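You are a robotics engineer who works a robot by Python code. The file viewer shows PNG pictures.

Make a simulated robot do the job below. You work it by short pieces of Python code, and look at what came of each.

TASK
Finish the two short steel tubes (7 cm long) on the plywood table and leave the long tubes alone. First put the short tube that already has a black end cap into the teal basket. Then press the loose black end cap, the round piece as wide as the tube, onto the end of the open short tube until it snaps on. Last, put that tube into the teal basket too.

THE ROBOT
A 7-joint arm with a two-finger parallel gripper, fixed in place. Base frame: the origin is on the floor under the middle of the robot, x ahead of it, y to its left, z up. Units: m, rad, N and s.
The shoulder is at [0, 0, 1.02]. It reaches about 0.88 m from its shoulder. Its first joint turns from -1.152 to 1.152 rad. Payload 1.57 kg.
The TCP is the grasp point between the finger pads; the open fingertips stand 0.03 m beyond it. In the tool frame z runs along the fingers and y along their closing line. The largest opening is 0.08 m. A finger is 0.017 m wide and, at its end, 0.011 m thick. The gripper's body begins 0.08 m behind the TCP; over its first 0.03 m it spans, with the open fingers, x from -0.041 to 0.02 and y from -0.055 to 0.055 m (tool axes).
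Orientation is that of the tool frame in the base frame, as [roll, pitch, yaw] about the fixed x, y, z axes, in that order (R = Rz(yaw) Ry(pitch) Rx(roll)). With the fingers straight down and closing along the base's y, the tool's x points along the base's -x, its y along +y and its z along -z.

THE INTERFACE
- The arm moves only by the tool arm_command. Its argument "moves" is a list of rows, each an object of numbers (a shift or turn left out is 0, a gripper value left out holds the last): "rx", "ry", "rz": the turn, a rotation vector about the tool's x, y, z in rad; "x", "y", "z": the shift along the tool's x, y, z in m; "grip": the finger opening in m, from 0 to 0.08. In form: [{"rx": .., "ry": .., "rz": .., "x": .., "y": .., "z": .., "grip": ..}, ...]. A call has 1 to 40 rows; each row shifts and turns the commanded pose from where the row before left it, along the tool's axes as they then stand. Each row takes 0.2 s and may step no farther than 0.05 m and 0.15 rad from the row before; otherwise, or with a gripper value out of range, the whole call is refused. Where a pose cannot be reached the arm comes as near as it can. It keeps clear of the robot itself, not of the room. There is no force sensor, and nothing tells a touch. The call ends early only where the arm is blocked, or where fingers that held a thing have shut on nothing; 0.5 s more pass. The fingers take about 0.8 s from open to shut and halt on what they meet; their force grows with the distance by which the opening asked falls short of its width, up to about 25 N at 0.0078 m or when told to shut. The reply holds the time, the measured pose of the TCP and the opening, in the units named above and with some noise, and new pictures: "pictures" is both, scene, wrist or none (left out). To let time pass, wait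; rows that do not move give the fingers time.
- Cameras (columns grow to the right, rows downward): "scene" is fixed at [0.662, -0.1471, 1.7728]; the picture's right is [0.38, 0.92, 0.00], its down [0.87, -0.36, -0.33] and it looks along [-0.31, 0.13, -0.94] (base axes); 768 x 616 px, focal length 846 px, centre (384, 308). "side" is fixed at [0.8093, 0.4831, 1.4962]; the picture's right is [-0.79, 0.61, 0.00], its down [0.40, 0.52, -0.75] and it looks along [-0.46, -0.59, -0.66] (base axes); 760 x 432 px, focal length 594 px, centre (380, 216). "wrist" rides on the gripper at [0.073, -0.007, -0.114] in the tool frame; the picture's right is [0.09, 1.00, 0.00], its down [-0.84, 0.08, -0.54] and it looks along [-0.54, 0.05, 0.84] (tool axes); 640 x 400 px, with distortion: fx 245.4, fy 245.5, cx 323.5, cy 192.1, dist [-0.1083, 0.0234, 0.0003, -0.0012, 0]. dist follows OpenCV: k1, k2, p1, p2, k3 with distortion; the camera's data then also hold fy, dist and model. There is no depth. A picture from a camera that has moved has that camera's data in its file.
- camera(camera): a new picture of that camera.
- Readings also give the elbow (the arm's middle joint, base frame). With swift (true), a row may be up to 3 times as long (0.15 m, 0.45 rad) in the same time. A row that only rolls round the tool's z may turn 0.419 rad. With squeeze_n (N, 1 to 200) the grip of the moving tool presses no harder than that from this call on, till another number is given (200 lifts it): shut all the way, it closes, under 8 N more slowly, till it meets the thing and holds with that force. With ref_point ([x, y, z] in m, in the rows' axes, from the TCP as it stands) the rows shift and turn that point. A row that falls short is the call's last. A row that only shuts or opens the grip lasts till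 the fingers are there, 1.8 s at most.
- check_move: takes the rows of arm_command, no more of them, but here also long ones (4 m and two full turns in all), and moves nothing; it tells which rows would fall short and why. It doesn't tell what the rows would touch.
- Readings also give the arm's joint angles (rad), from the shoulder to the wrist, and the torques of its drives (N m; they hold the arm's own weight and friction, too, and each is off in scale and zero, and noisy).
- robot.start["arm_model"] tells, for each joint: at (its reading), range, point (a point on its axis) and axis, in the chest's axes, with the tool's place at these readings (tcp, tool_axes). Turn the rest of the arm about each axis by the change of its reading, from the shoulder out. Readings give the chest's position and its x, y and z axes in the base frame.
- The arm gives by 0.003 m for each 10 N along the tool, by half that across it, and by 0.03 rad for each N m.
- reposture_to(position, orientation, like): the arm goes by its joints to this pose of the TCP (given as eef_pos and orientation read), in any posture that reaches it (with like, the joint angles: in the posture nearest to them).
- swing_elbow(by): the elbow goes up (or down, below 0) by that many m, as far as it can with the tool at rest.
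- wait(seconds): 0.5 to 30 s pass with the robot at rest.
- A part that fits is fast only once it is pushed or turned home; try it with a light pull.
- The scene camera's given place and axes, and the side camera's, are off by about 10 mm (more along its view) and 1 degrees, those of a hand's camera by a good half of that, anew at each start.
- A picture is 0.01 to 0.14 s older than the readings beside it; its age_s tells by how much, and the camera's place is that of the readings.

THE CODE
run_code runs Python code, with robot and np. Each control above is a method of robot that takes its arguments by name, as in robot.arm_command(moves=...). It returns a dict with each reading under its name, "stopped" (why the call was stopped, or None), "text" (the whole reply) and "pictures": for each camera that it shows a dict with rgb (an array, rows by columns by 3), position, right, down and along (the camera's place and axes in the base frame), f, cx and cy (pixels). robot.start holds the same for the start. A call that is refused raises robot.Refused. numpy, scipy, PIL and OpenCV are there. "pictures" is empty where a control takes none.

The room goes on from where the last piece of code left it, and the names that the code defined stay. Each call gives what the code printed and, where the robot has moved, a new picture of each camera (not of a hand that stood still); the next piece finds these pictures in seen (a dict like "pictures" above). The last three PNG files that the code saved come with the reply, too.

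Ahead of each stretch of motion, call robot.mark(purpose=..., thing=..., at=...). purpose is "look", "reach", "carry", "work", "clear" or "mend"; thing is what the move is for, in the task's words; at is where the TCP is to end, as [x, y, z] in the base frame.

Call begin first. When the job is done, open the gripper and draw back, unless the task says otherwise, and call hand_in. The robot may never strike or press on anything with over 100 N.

Request:
begin()

```text
The code runs in /workdir/runs/start0.
time_s: 0.0
eef_pos: [0.3612, 0.2071, 1.1186]
orientation: [-3.141, -0.001, -3.141]
width: 0.0799
joint angles: [-0.52, 0.206, 0.126, 1.429, 0.0, 1.381, 0.522]
joint torques: [0.27, -8.07, -5.7, -4.39, -0.07, 0.06, -0.07]
elbow: [0.1093, 0.0637, 1.3668]
chest position: [-0.0012, 0.0003, 1.0207]
chest axes: [[1.0, -0.0002, 0.0], [0.0002, 1.0, 0.0], [0.0, 0.0, 1.0]]
at 0 s; pictures: scene, wrist, side
```

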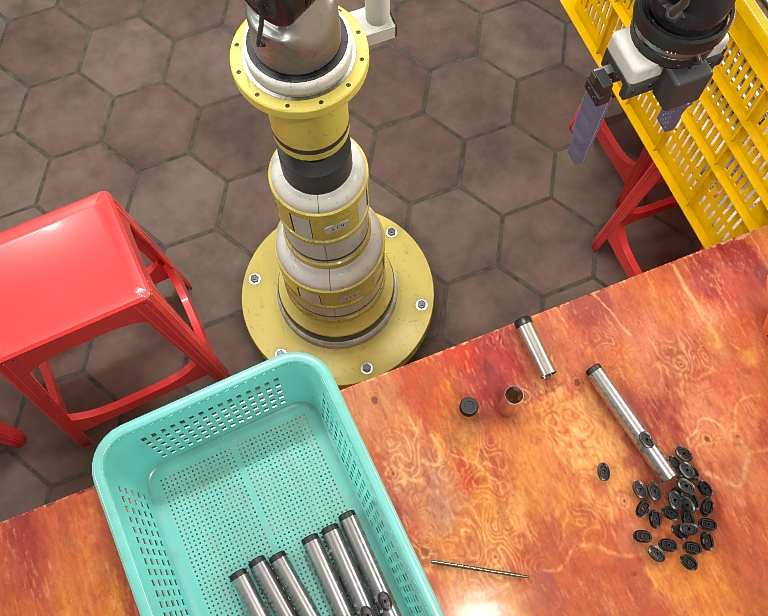

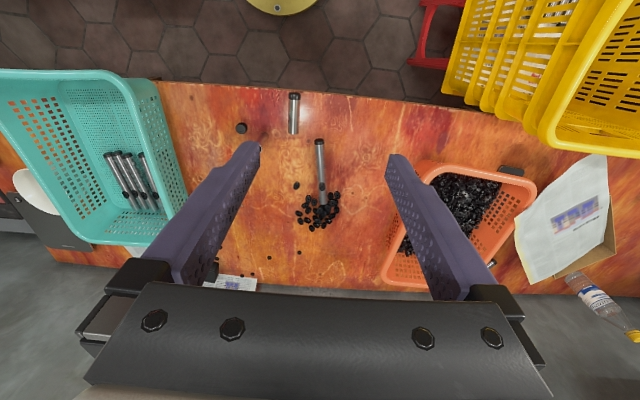

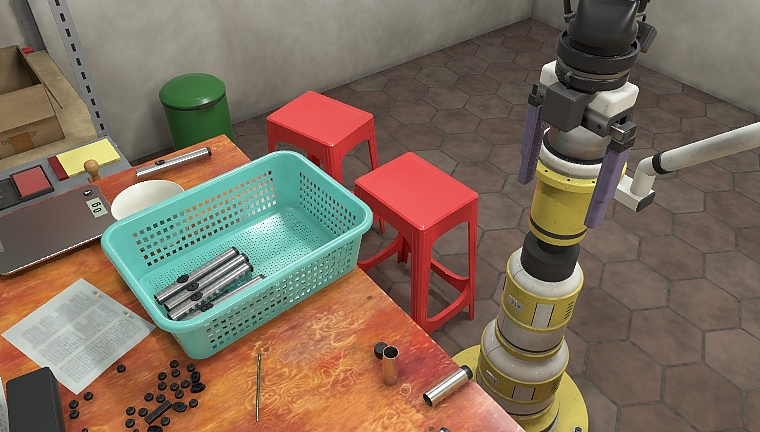

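```python
from PIL import Image
import cv2, json
S=robot.start
print({k:v for k,v in S.items() if k!='pictures'})
for n,p in S['pictures'].items():
    print(n,{k:v for k,v in p.items() if k!='rgb'},p['rgb'].shape)
def crop(p,box,name,s=6):
    im=Image.fromarray(p['rgb']).crop(box); im=im.resize((im.width*s,im.height*s),Image.BICUBIC); im.save(name)
crop(S['pictures']['scene'],(440,300,600,440),'a.png')
crop(S['pictures']['side'],(350,320,490,420),'b.png')
crop(S['pictures']['wrist'],(220,80,340,170),'c.png')
```

```text
{'stopped': None, 'text': 'time_s: 0.0\neef_pos: [0.3612, 0.2071, 1.1186]\norientation: [-3.141, -0.001, -3.141]\nwidth: 0.0799\njoint angles: [-0.52, 0.206, 0.126, 1.429, 0.0, 1.381, 0.522]\njoint torques: [0.27, -8.07, -5.7, -4.39, -0.07, 0.06, -0.07]\nelbow: [0.1093, 0.0637, 1.3668]\nchest position: [-0.0012, 0.0003, 1.0207]\nchest axes: [[1.0, -0.0002, 0.0], [0.0002, 1.0, 0.0], [0.0, 0.0, 1.0]]', 'time_s': 0.0, 'eef_pos': [0.3612, 0.2071, 1.1186], 'orientation': [-3.141, -0.001, -3.141], 'width': 0.0799, 'joint angles': [-0.52, 0.206, 0.126, 1.429, 0.0, 1.381, 0.522], 'joint torques': [0.27, -8.07, -5.7, -4.39, -0.07, 0.06, -0.07], 'elbow': [0.1093, 0.0637, 1.3668], 'chest position': [-0.0012, 0.0003, 1.0207], 'chest axes': [[1.0, -0.0002, 0.0], [0.0002, 1.0, 0.0], [0.0, 0.0, 1.0]], 'arm_model': {'at': [-0.52081, 0.20647, 0.12479, 1.42977, 0.0, 1.38073, 0.52098], 'range': [[-1.11701, 1.11701], [-1.46608, 2.05949], [-0.45379, 1.65806], [0.03491, 2.56563], [-2.86234, 2.86234], [-2.00713, 2.00713], [-3.00197, 3.00197]], 'point': [[0.0, 0.0, -0.118], [0.0, 0.0, 0.0], [0.0329, 0.0188, 0.1809], [0.1085, 0.0622, 0.3463], [0.1923, 0.1103, 0.3569], [0.3605, 0.2068, 0.3196], [0.3605, 0.2068, 0.2536]], 'axis': [[0.0, 0.0, -1.0], [-0.4976, 0.8674, 0.0], [-0.4976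, 0.8674, 0.0], [-0.4976, 0.8674, 0.0], [0.8518, 0.4886, -0.189], [-0.4976, 0.8674, 0.0], [0.0, 0.0, -1.0]], 'slides': [False, False, False, False, False, False, False], 'tcp': [0.3605, 0.2068, 0.0986], 'tool_axes': [[-1.0, 0.0001, 0.0], [0.0001, 1.0, 0.0], [0.0, 0.0, -1.0]]}}
scene {'position': array([ 0.662 , -0.1471,  1.7728]), 'right': array([0.3845, 0.9231, 0.    ]), 'down': array([ 0.8699, -0.3624, -0.3346]), 'along': array([-0.3089,  0.1287, -0.9424]), 'f': 846.2, 'cx': 384.0, 'cy': 308.0, 'age_s': 0.024} (616, 768, 3)
wrist {'position': array([0.2878, 0.2001, 1.2323]), 'right': array([-9.160e-02,  9.958e-01,  1.000e-04]), 'down': array([0.8372, 0.0769, 0.5415]), 'along': array([ 0.5392,  0.0496, -0.8407]), 'f': 245.4, 'cx': 323.5, 'cy': 192.1, 'fy': 245.5, 'dist': array([-0.1083,  0.0234,  0.0003, -0.0012,  0.    ]), 'model': 'radial', 'age_s': 0.041} (400, 640, 3)
side {'position': array([0.8093, 0.4831, 1.4962]), 'right': array([-0.7922,  0.6103,  0.    ]), 'down': array([ 0.4035,  0.5237, -0.7503]), 'along': array([-0.4579, -0.5943, -0.6611]), 'f': 593.5, 'cx': 380.0, 'cy': 216.0, 'age_s': 0.016} (432, 760, 3)
at 0 s; pictures: a.png, b.png, c.png
```

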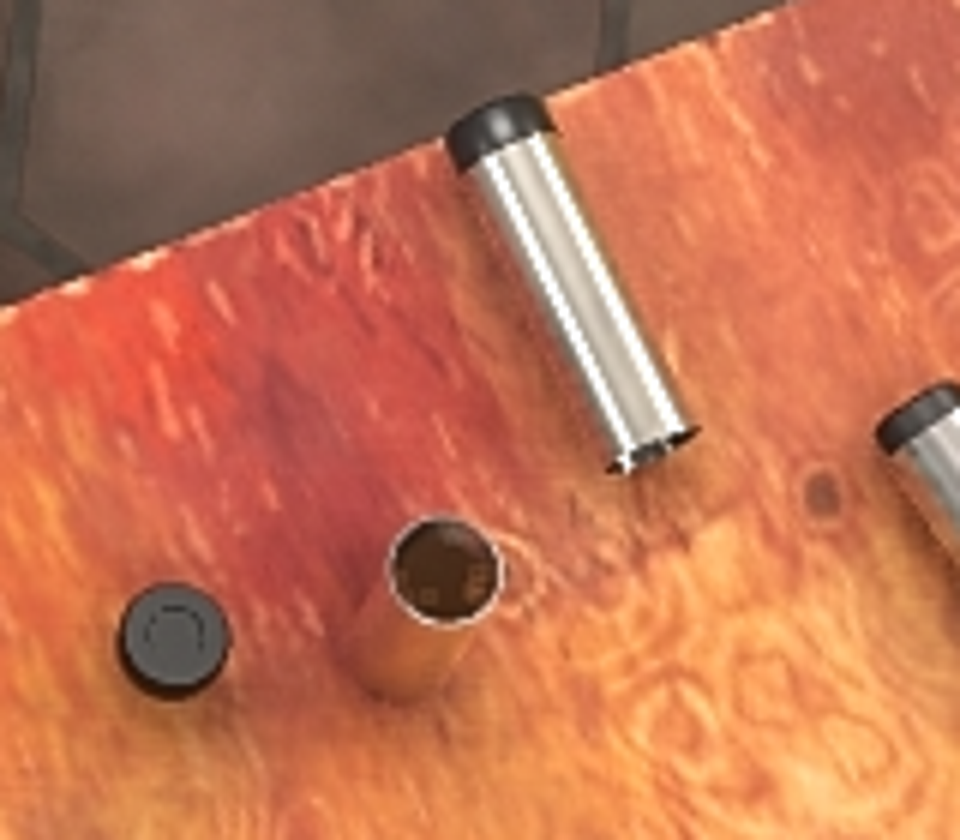

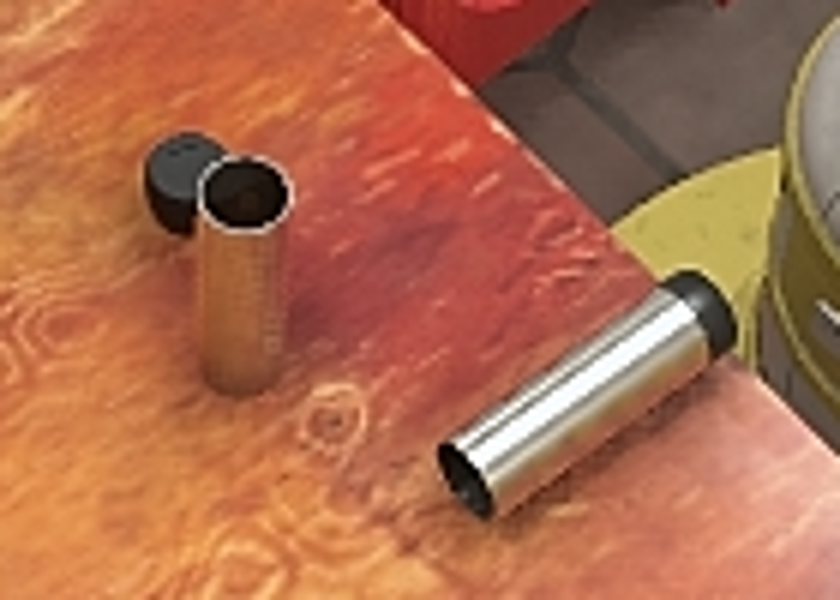

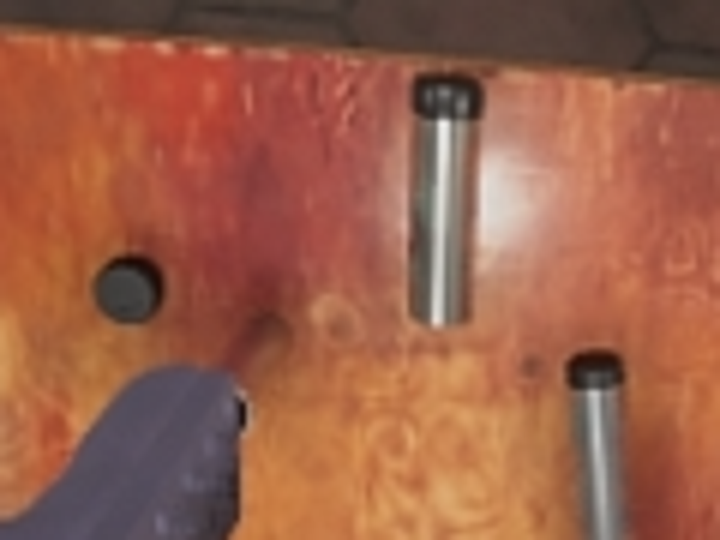

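```python
from scipy.spatial.transform import Rotation as Rot
from scipy.optimize import least_squares
np.set_printoptions(precision=4,suppress=True)
def Rc(p): return np.array([p['right'],p['down'],p['along']]).T
def ray(p,u,v):
    if 'dist' in p:
        K=np.array([[p['f'],0,p['cx']],[0,p['fy'],p['cy']],[0,0,1]])
        xy=cv2.undistortPointsIter(np.array([[[u,v]]],float),K,np.array(p['dist']),None,None,(3,100,1e-9))[0,0]
    else: xy=[(u-p['cx'])/p['f'],(v-p['cy'])/p['f']]
    d=Rc(p)@np.array([xy[0],xy[1],1]); return np.array(p['position']),d/np.linalg.norm(d)
def proj(p,X):
    X=np.atleast_2d(X); c=(X-p['position'])@Rc(p); x=c[:,0]/c[:,2]; y=c[:,1]/c[:,2]
    if 'dist' in p:
        k1,k2,p1,p2,k3=p['dist']; r2=x*x+y*y; s=1+k1*r2+k2*r2*r2+k3*r2**3
        x,y=x*s+2*p1*x*y+p2*(r2+2*x*x), y*s+p1*(r2+2*y*y)+2*p2*x*y
    return np.stack([p['f']*x+p['cx'],p.get('fy',p['f'])*y+p['cy']],1)
def tri(*rs):
    A=np.zeros((3,3));b=np.zeros(3)
    for o,d in rs:
        M=np.eye(3)-np.outer(d,d);A+=M;b+=M@o
    X=np.linalg.solve(A,b)
    return X,[round(float(np.linalg.norm(np.cross(X-o,d))),4) for o,d in rs]
def onz(r,z): o,d=r; return o+d*(z-o[2])/d[2]
P0=S['pictures']; sc,sd,wr=P0['scene'],P0['side'],P0['wrist']
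A=lambda x,y:ray(sc,440+x/6-.5,300+y/6-.5)
B=lambda x,y:ray(sd,350+x/6-.5,320+y/6-.5)
C=lambda x,y:ray(wr,220+x/6-.5,80+y/6-.5)
print('tube top',tri(A(446,571),B(246,194)))
print('cap top',tri(A(175,634),B(186,165)),tri(A(175,634),B(186,165),C(126,294)))
print('open end',tri(A(653,452),B(466,480)),tri(A(653,452),B(466,480),C(440,320)))
print('cap end',tri(A(495,115),B(708,305)),tri(A(495,115),B(708,305),C(449,78)))
print('knot',tri(A(520,570),B(335,420)),tri(B(335,420),C(338,322)))
print('knot2',tri(A(822,493),C(531,365)))
for n in P0: Image.fromarray(P0[n]['rgb']).resize((P0[n]['rgb'].shape[1]*2,P0[n]['rgb'].shape[0]*2),Image.BICUBIC).save(n+'2.png')
```

```text
tube top (array([0.4945, 0.0896, 0.7917]), [0.0062, 0.0062])
cap top (array([0.4768, 0.0441, 0.7393]), [0.0057, 0.0057]) (array([0.4716, 0.0414, 0.7296]), [0.0092, 0.0046, 0.0053])
open end (array([0.4786, 0.1547, 0.7357]), [0.0065, 0.0065]) (array([0.4735, 0.1529, 0.7254]), [0.0097, 0.0055, 0.005])
cap end (array([0.3994, 0.1558, 0.738 ]), [0.0058, 0.0058]) (array([0.3914, 0.1537, 0.7254]), [0.0107, 0.0045, 0.0069])
knot (array([0.4897, 0.1194, 0.728 ]), [0.0064, 0.0064]) (array([0.4768, 0.1129, 0.7126]), [0.0007, 0.0007])
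knot2 (array([0.4976, 0.1881, 0.6962]), [0.0058, 0.0058])
at 0 s; pictures: scene2.png, wrist2.png, side2.png
```

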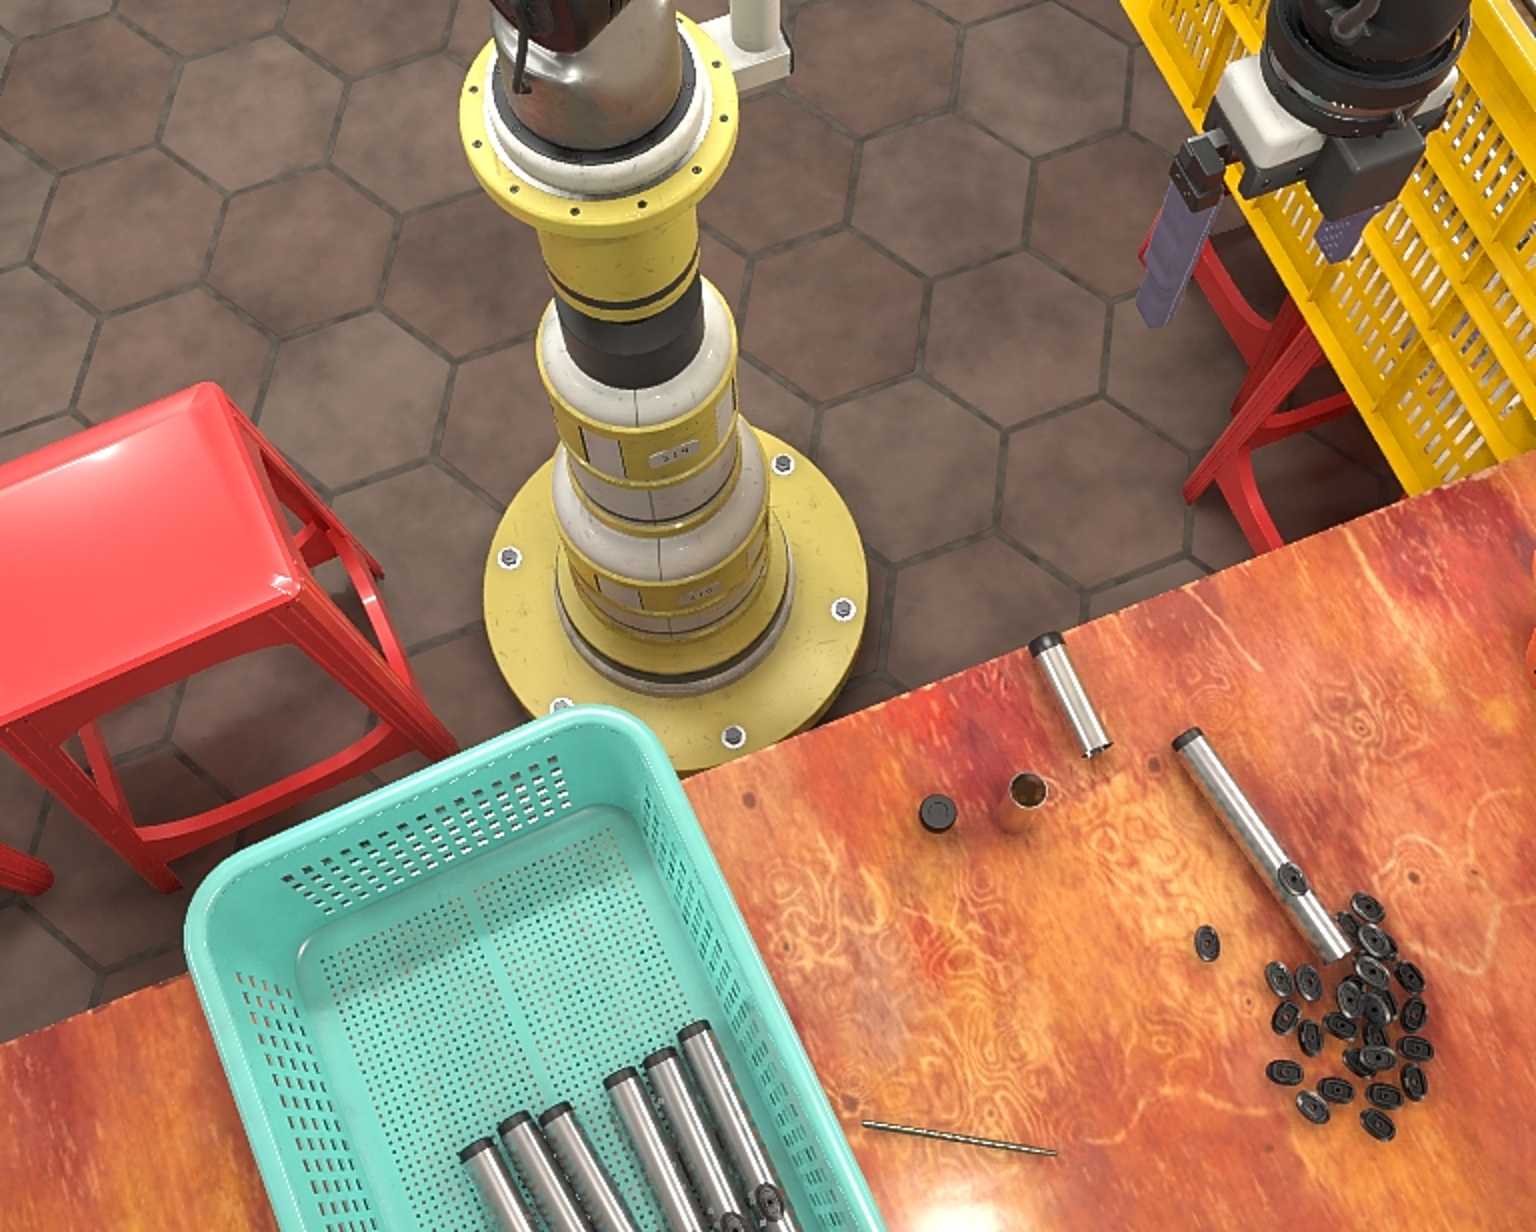

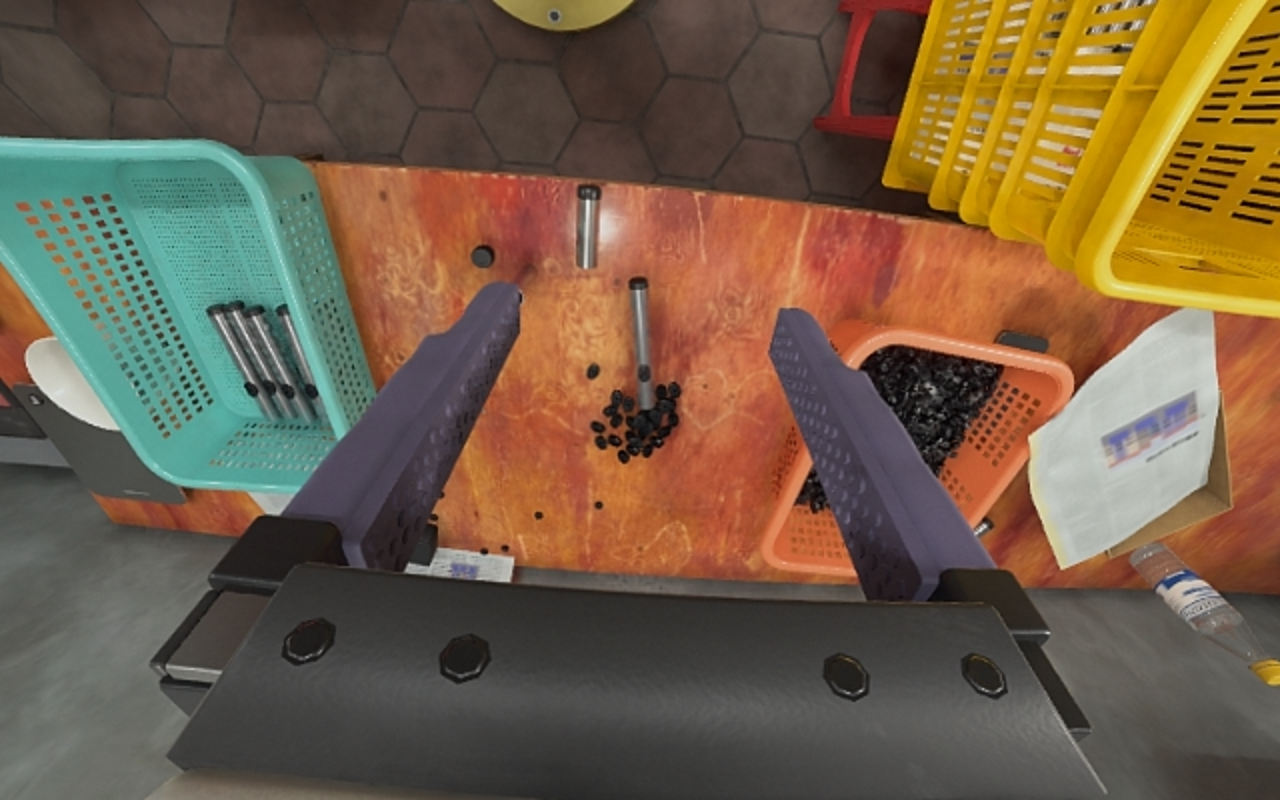

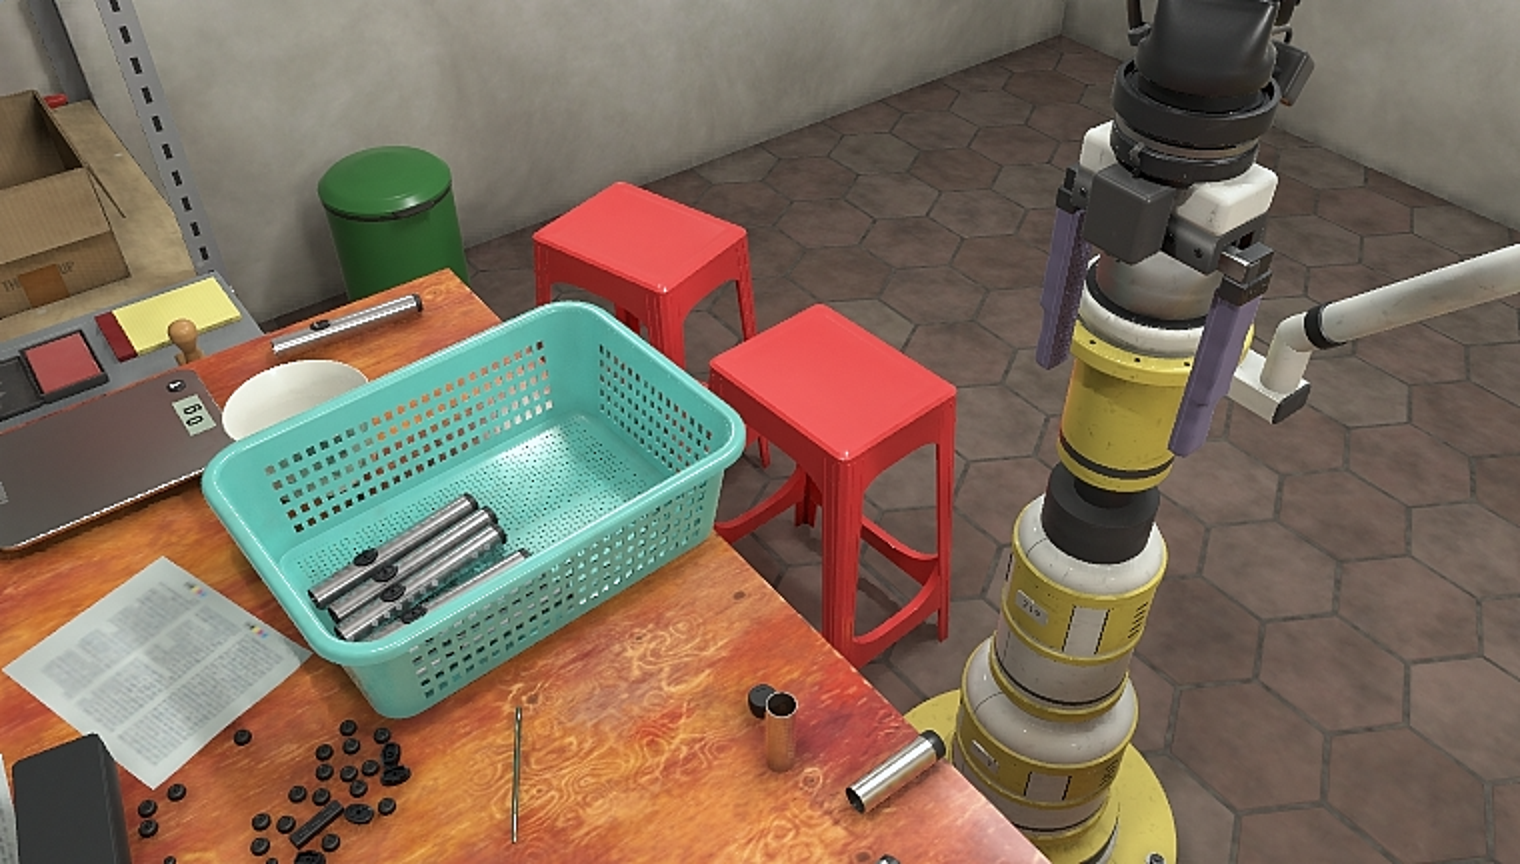

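```python
def avg(cam,n=6):
    ps=[robot.camera(camera=cam) for _ in range(n)]
    p=dict(ps[0]['pictures'][cam])
    p['rgb']=np.mean([q['pictures'][cam]['rgb'].astype(float) for q in ps],0).round().astype(np.uint8)
    for k in('position','right','down','along'): p[k]=np.mean([q['pictures'][cam][k] for q in ps],0)
    p['raw']=[{k:v for k,v in q.items() if k!='pictures'} for q in ps]
    return p
V0={c:avg(c) for c in('scene','side','wrist')}
print(V0['wrist']['raw'][0]); print(V0['wrist']['position'])
def ortho(p,z,x0=0.36,x1=0.80,y0=-0.15,y1=0.40,res=0.0005):
    xs=np.arange(x0,x1,res);ys=np.arange(y0,y1,res)
    X,Y=np.meshgrid(xs,ys,indexing='ij')
    uv=proj(p,np.stack([X.ravel(),Y.ravel(),np.full(X.size,z)],1)).astype(np.float32)
    return cv2.remap(p['rgb'],uv[:,0].reshape(X.shape),uv[:,1].reshape(X.shape),cv2.INTER_CUBIC)
for c in V0: Image.fromarray(ortho(V0[c],0.717)).save('o_'+c+'.png')
```

```text
{'stopped': None, 'text': 'taken', 'taken': ''}
[0.2878 0.2001 1.2323]
at 0 s; pictures: o_scene.png, o_side.png, o_wrist.png
```

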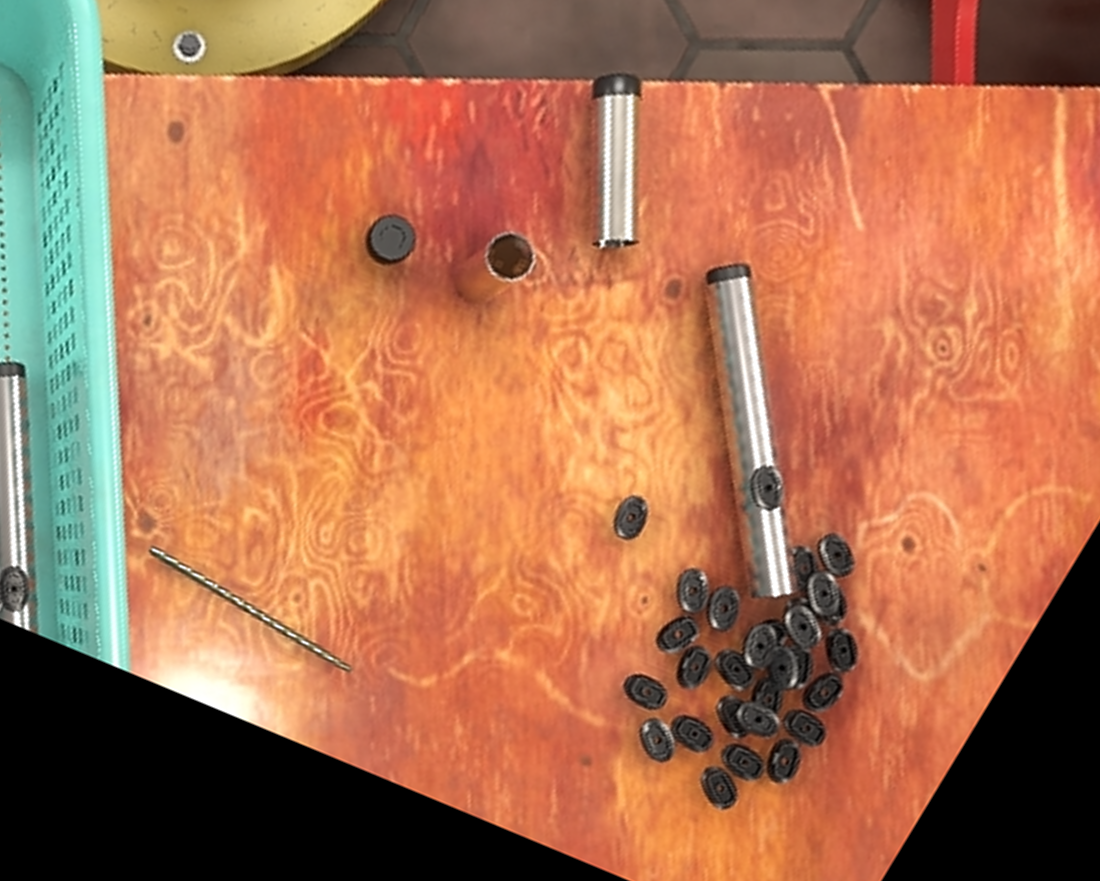

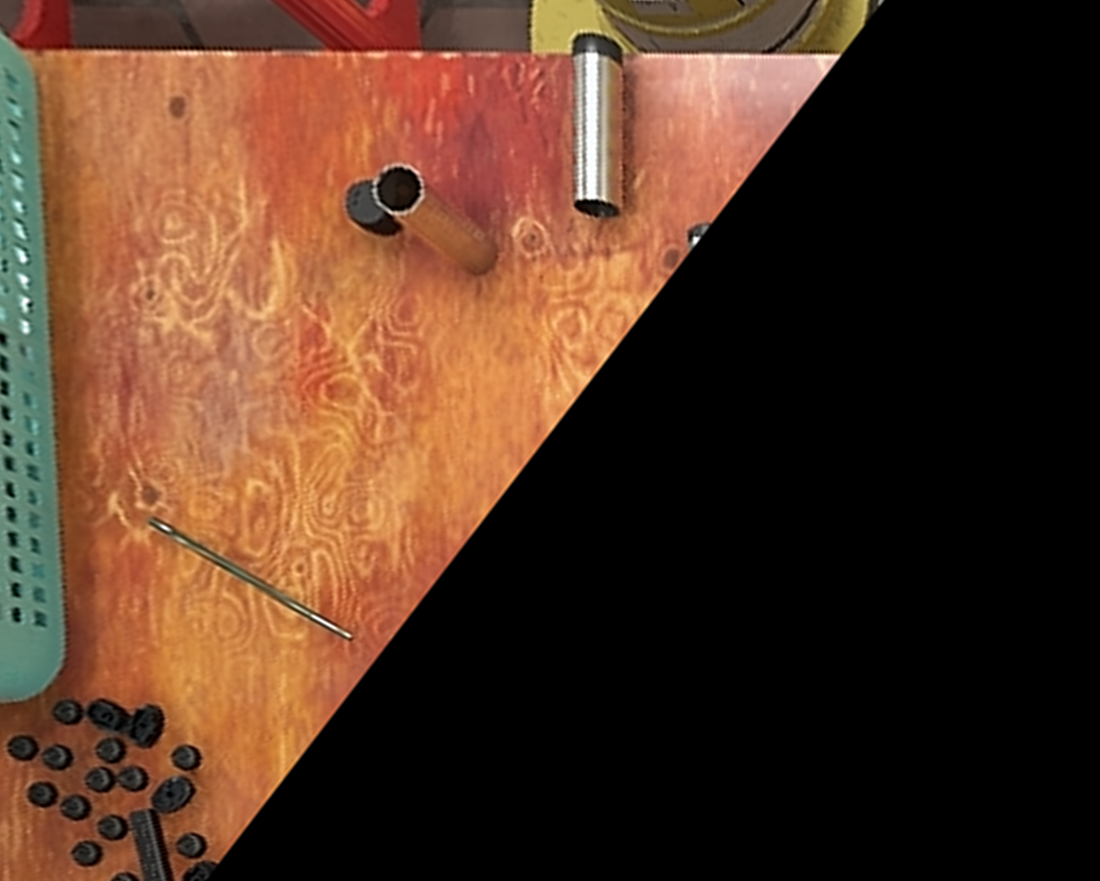

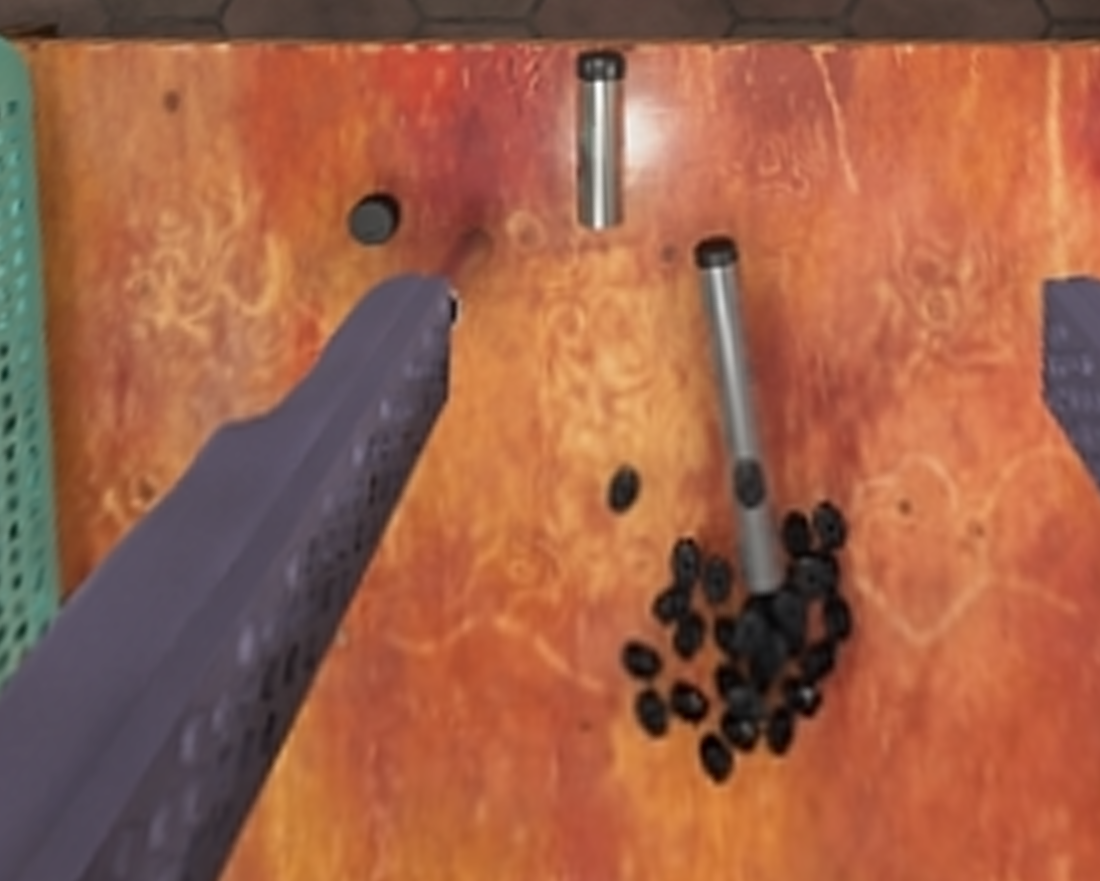

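```python
def Rof(r): return Rot.from_euler('xyz',r['orientation']).as_matrix()
RD=np.diag([-1.,1,-1])
def Ryaw(a): return Rot.from_euler('z',a).as_matrix()@RD
cmd={'p':np.array(S['eef_pos']),'R':Rof(S),'g':0.08}
LOG=[]
def plan(wps,R1=None,g=None,step=0.04,rstep=0.12,blend=0.04,grange=(0,1),rrange=(0,1),nmin=1):
    pts=[cmd['p']]+[np.array(w,float) for w in wps]
    path=[pts[0]]
    for i in range(1,len(pts)-1):
        a,b,c=pts[i-1],pts[i],pts[i+1]
        la,lc=np.linalg.norm(b-a),np.linalg.norm(c-b)
        p0=b+(a-b)/la*min(blend,la*.5);p2=b+(c-b)/lc*min(blend,lc*.5)
        for t in np.linspace(0,1,20): path.append((1-t)**2*p0+2*t*(1-t)*b+t*t*p2)
    path.append(pts[-1]);path=np.array(path)
    s=np.r_[0,np.cumsum(np.linalg.norm(np.diff(path,axis=0),axis=1))];L=s[-1]
    R0=cmd['R'];R1=R0 if R1 is None else R1
    rv=Rot.from_matrix(R0.T@R1).as_rotvec();ang=np.linalg.norm(rv)
    n=nmin
    while True:
        w=np.minimum(1,np.minimum(np.arange(1,n+1)/2.5,np.arange(n,0,-1)/3.0));w/=w.sum()
        if w.max()*L<=step and w.max()*ang/(rrange[1]-rrange[0])<=rstep: break
        n+=1
    ts=np.cumsum(w);rows=[];p=cmd['p'].copy();R=R0.copy()
    for t in ts:
        q=np.array([np.interp(t*L,s,path[:,k]) for k in range(3)])
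        Rn=R0@Rot.from_rotvec(rv*np.clip((t-rrange[0])/(rrange[1]-rrange[0]),0,1)).as_matrix()
        d=R.T@(q-p);r=Rot.from_matrix(R.T@Rn).as_rotvec()
        row=dict(x=float(d[0]),y=float(d[1]),z=float(d[2]),rx=float(r[0]),ry=float(r[1]),rz=float(r[2]))
        if g is not None: row['grip']=float(cmd['g']+(g-cmd['g'])*np.clip((t-grange[0])/(grange[1]-grange[0]),0,1))
        rows.append(row);p=q;R=Rn
    return rows,p,R
def show(r):
    LOG.append({k:v for k,v in r.items() if k!='pictures'})
    print('t',r['time_s'],'pos',r['eef_pos'],'cmd',cmd['p'],'ori',r['orientation'],'w',r['width'],'stop',r['stopped']);print('   q',r['joint angles'],'tau',r['joint torques'])
def go(wps,R1=None,g=None,sq=None,**kw):
    global last
    rows,p,R=plan(wps,R1,g,**kw)
    ex={} if sq is None else {'squeeze_n':sq}
    r=robot.arm_command(moves=rows,**ex)
    cmd['p']=p;cmd['R']=R
    if g is not None: cmd['g']=g
    last=r;show(r);return r
def grip(g,sq=None):
    global last
    ex={} if sq is None else {'squeeze_n':sq}
    r=robot.arm_command(moves=[{'grip':g}],**ex);cmd['g']=g;last=r;show(r);return r
tgt=[0.432,0.151,0.81]
print(robot.check_move(moves=plan([tgt],RD,0.05)[0])['text'])
robot.mark(purpose='reach',thing='short tube with the black end cap',at=[0.432,0.151,0.751])
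r=go([[0.432,0.151,0.86],tgt],RD,0.05,step=0.045,grange=(0,0.6))
V1={c:avg(c) for c in('scene','side','wrist')};V1['r']=r;V0['r']=S
```

```text
every row is in reach
t 2.2 pos [0.4306, 0.1505, 0.8094] cmd [0.432 0.151 0.81 ] ori [-3.141, -0.004, -3.141] w 0.0511 stop None
   q [-0.335, 0.538, 0.473, 1.517, 0.002, 0.618, 0.333] tau [0.1, -11.6, -6.52, -2.76, -0.13, -0.02, -0.02]
at 2 s; pictures: scene, wrist, side
```

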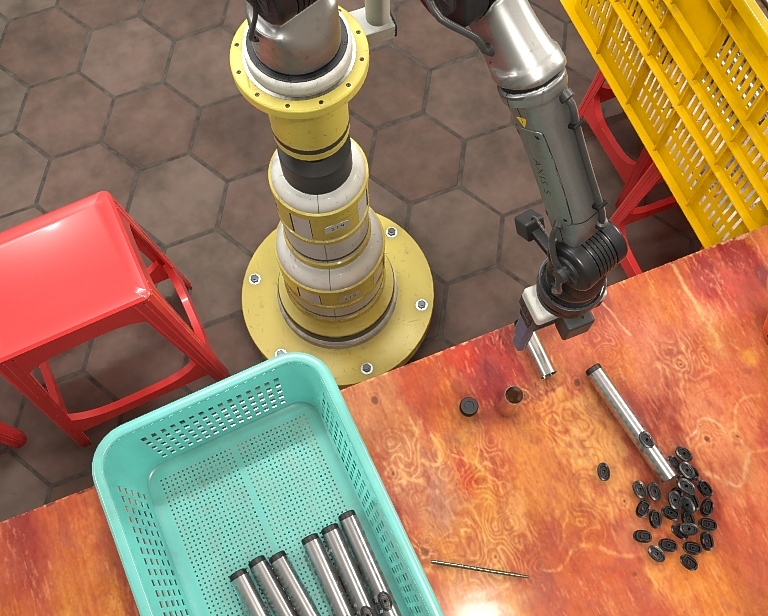

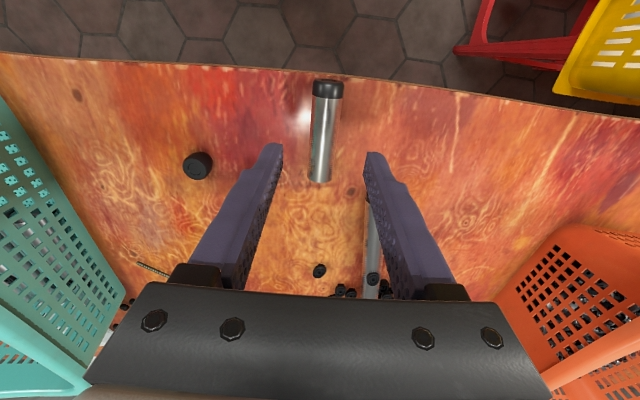

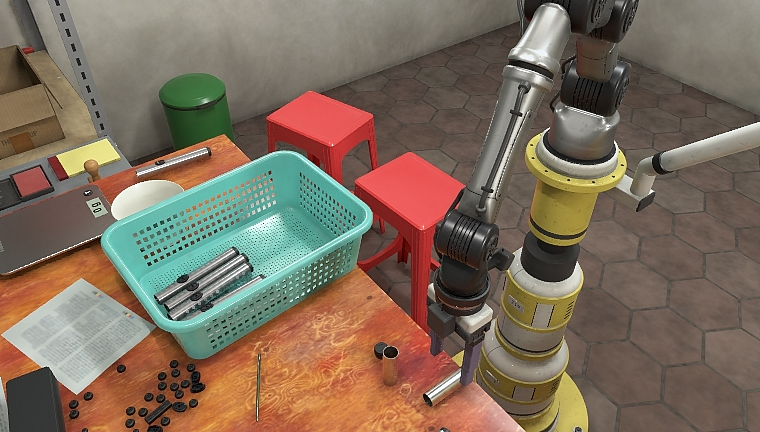

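```python
Image.fromarray(ortho(V1['wrist'],0.717)).save('o_wrist.png')
crop(V1['side'],(360,310,500,420),'b.png',8)
crop(V1['wrist'],(170,60,430,230),'c.png',5)
```

```text
at 2 s; pictures: o_wrist.png, b.png, c.png
```

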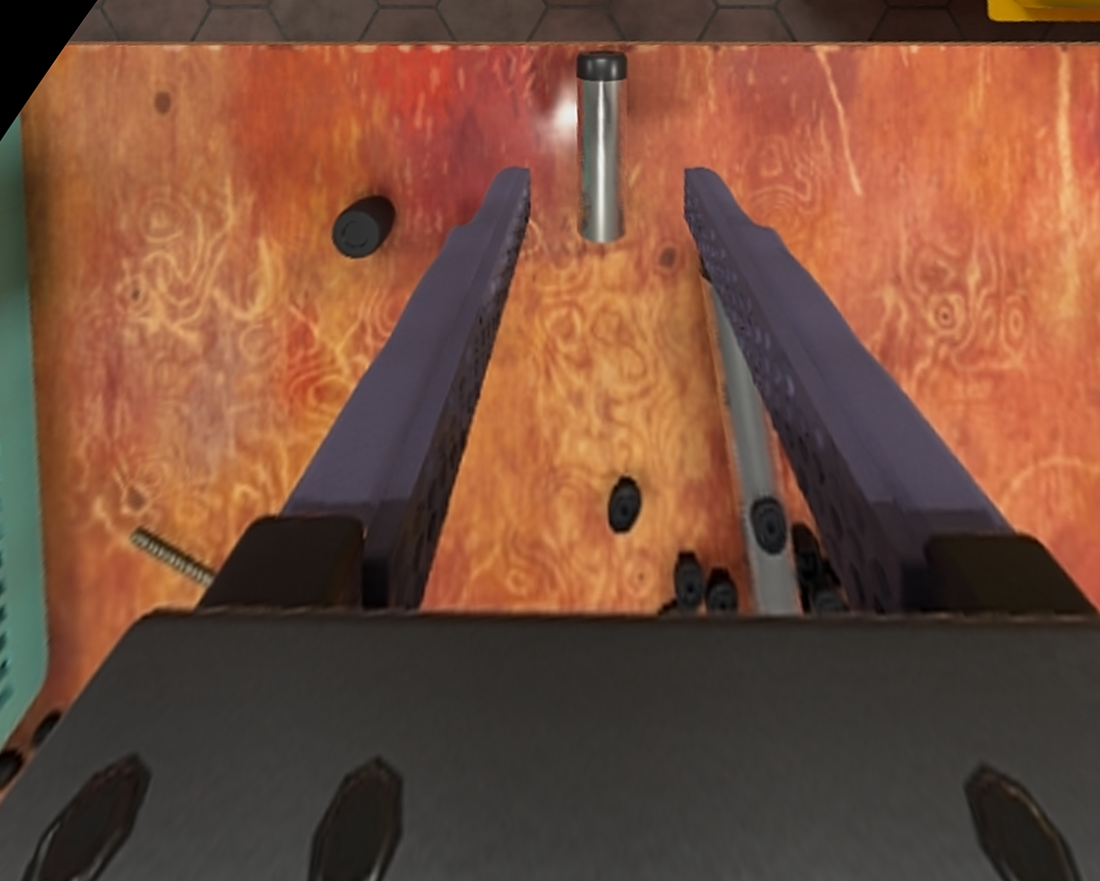

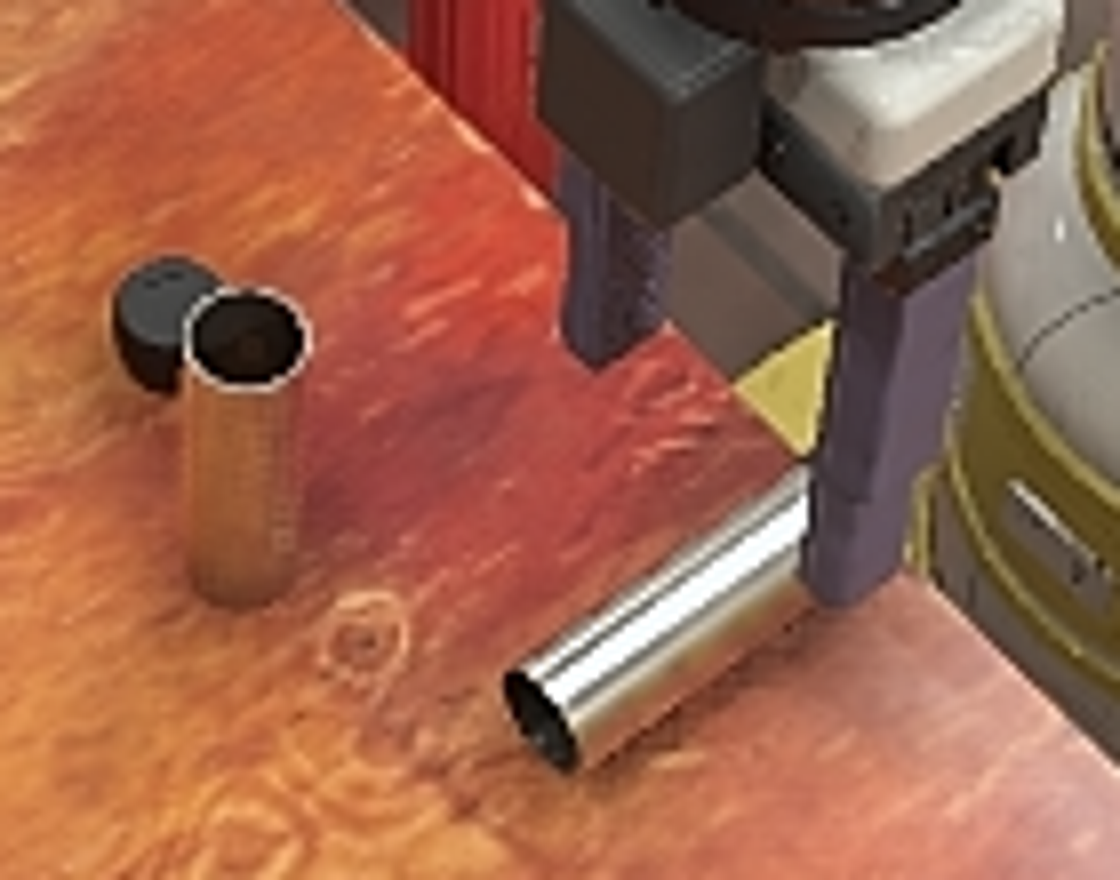

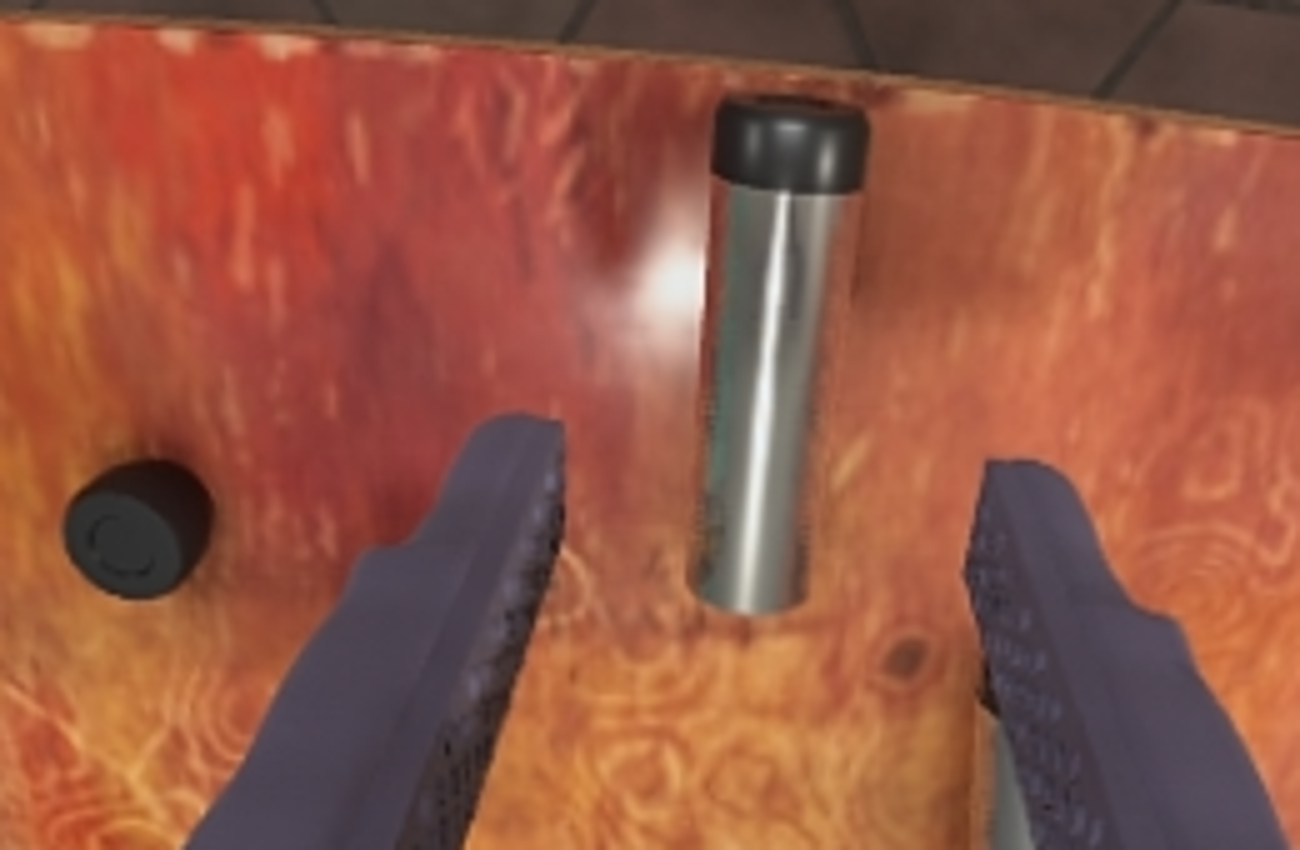

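```python
# nominal mount
Rt=Rof(S); 
def toolpose(V):  # from reported wrist camera pose (finer than rounded rpy)
    w=V['wrist']; R=Rc(w)@Rm0.T; u,_,vt=np.linalg.svd(R); R=u@vt
    return np.array(V['r']['eef_pos']),R
Rm0=Rot.from_matrix(np.array([Rof(V['r']).T@Rc(V['wrist']) for V in(V0,V1)])).mean().as_matrix()
for V in(V0,V1): print(Rof(V['r']).T@(V['wrist']['position']-V['r']['eef_pos']), Rot.from_matrix(Rm0.T@Rof(V['r']).T@Rc(V['wrist'])).as_rotvec())
tm0=np.mean([Rof(V['r']).T@(V['wrist']['position']-V['r']['eef_pos']) for V in(V0,V1)],0)
def mk(p,pos,R):
    q=dict(p);q['position']=pos;q['right'],q['down'],q['along']=R.T;return q
def hp(im):
    g=im.astype(np.float32)[...,1]; g=np.log(g+20)
    return cv2.GaussianBlur(g,(0,0),1.5)-cv2.GaussianBlur(g,(0,0),8)
def wood(im):
    f=im.astype(int); m=((f[...,0]>120)&(f[...,0]>f[...,2]+35)&(f[...,0]>f[...,1]+15)).astype(np.uint8)
    return cv2.erode(m,np.ones((17,17),np.uint8))
X0,Y0,RES=0.36,-0.15,0.0005
def match(pa,pb,z,off=(0,0),sr=20,h=28,th=0.7):
    a,b=ortho(pa,z),ortho(pb,z);ha,hb,ma,mb=hp(a),hp(b),wood(a),wood(b);out=[]
    for i in range(h,a.shape[0]-h,24):
        for j in range(h,a.shape[1]-h,24):
            if ma[i-h:i+h,j-h:j+h].min()==0: continue
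            i2,j2=i+off[0],j+off[1]
            if i2-h-sr<0 or j2-h-sr<0 or i2+h+sr>a.shape[0] or j2+h+sr>a.shape[1]: continue
            c=cv2.matchTemplate(hb[i2-h-sr:i2+h+sr,j2-h-sr:j2+h+sr],ha[i-h:i+h,j-h:j+h],cv2.TM_CCOEFF_NORMED)
            u,v=np.unravel_index(c.argmax(),c.shape)
            if c.max()<th or min(u,v)==0 or max(u,v)==2*sr: continue
            ii,jj=i2+u-sr,j2+v-sr
            if mb[ii-h:ii+h,jj-h:jj+h].min()==0: continue
            cu=c[u-1,v]-2*c[u,v]+c[u+1,v];cv_=c[u,v-1]-2*c[u,v]+c[u,v+1]
            if -cu<0.012 or -cv_<0.012: continue
            du=.5*(c[u-1,v]-c[u+1,v])/cu;dv=.5*(c[u,v-1]-c[u,v+1])/cv_
            out.append(np.r_[proj(pa,np.array([X0+i*RES,Y0+j*RES,z]))[0],proj(pb,np.array([X0+(ii+du)*RES,Y0+(jj+dv)*RES,z]))[0]])
    return np.array(out)
M={'side':match(V0['scene'],V0['side'],.717,(-28,0)),0:match(V0['scene'],V0['wrist'],.717,(-34,-5)),1:match(V0['scene'],V1['wrist'],.717,(-30,-6))}
print({k:len(v) for k,v in M.items()})
crop(V0['side'],(505,150,625,240),'b.png',10)
crop(V0['wrist'],(220,125,430,195),'c.png',6)
crop(V0['scene'],(560,100,700,175),'a.png',9)
for V,w in((V0,.08),(V1,.0511)):
    p,R=toolpose(V)
    T=np.array([[sx*.0085,sy*w/2,.03] for sy in(-1,1) for sx in(1,-1)])
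    for c in('wrist','side','scene'): print(c,proj(V[c],p+T@R.T).round(1).tolist())
```

```text
[ 0.0735 -0.007  -0.1136] [-0.0004 -0.      0.0008]
[ 0.072  -0.0063 -0.1163] [ 0.0004  0.     -0.0008]
{'side': 244, 0: 459, 1: 297}
wrist [[262.2, 151.0], [263.2, 174.5], [386.3, 161.5], [380.7, 183.9]]
side [[530.4, 176.9], [520.1, 182.6], [588.8, 214.1], [578.4, 220.7]]
scene [[569.4, 141.1], [577.8, 156.1], [646.0, 112.2], [654.8, 126.9]]
wrist [[284.5, 148.9], [284.2, 172.3], [363.3, 155.7], [358.9, 178.3]]
side [[440.6, 349.2], [431.8, 355.2], [465.0, 373.1], [456.2, 379.5]]
scene [[512.6, 328.3], [518.5, 340.4], [549.7, 313.2], [555.8, 325.2]]
at 2 s; pictures: b.png, c.png, a.png
```

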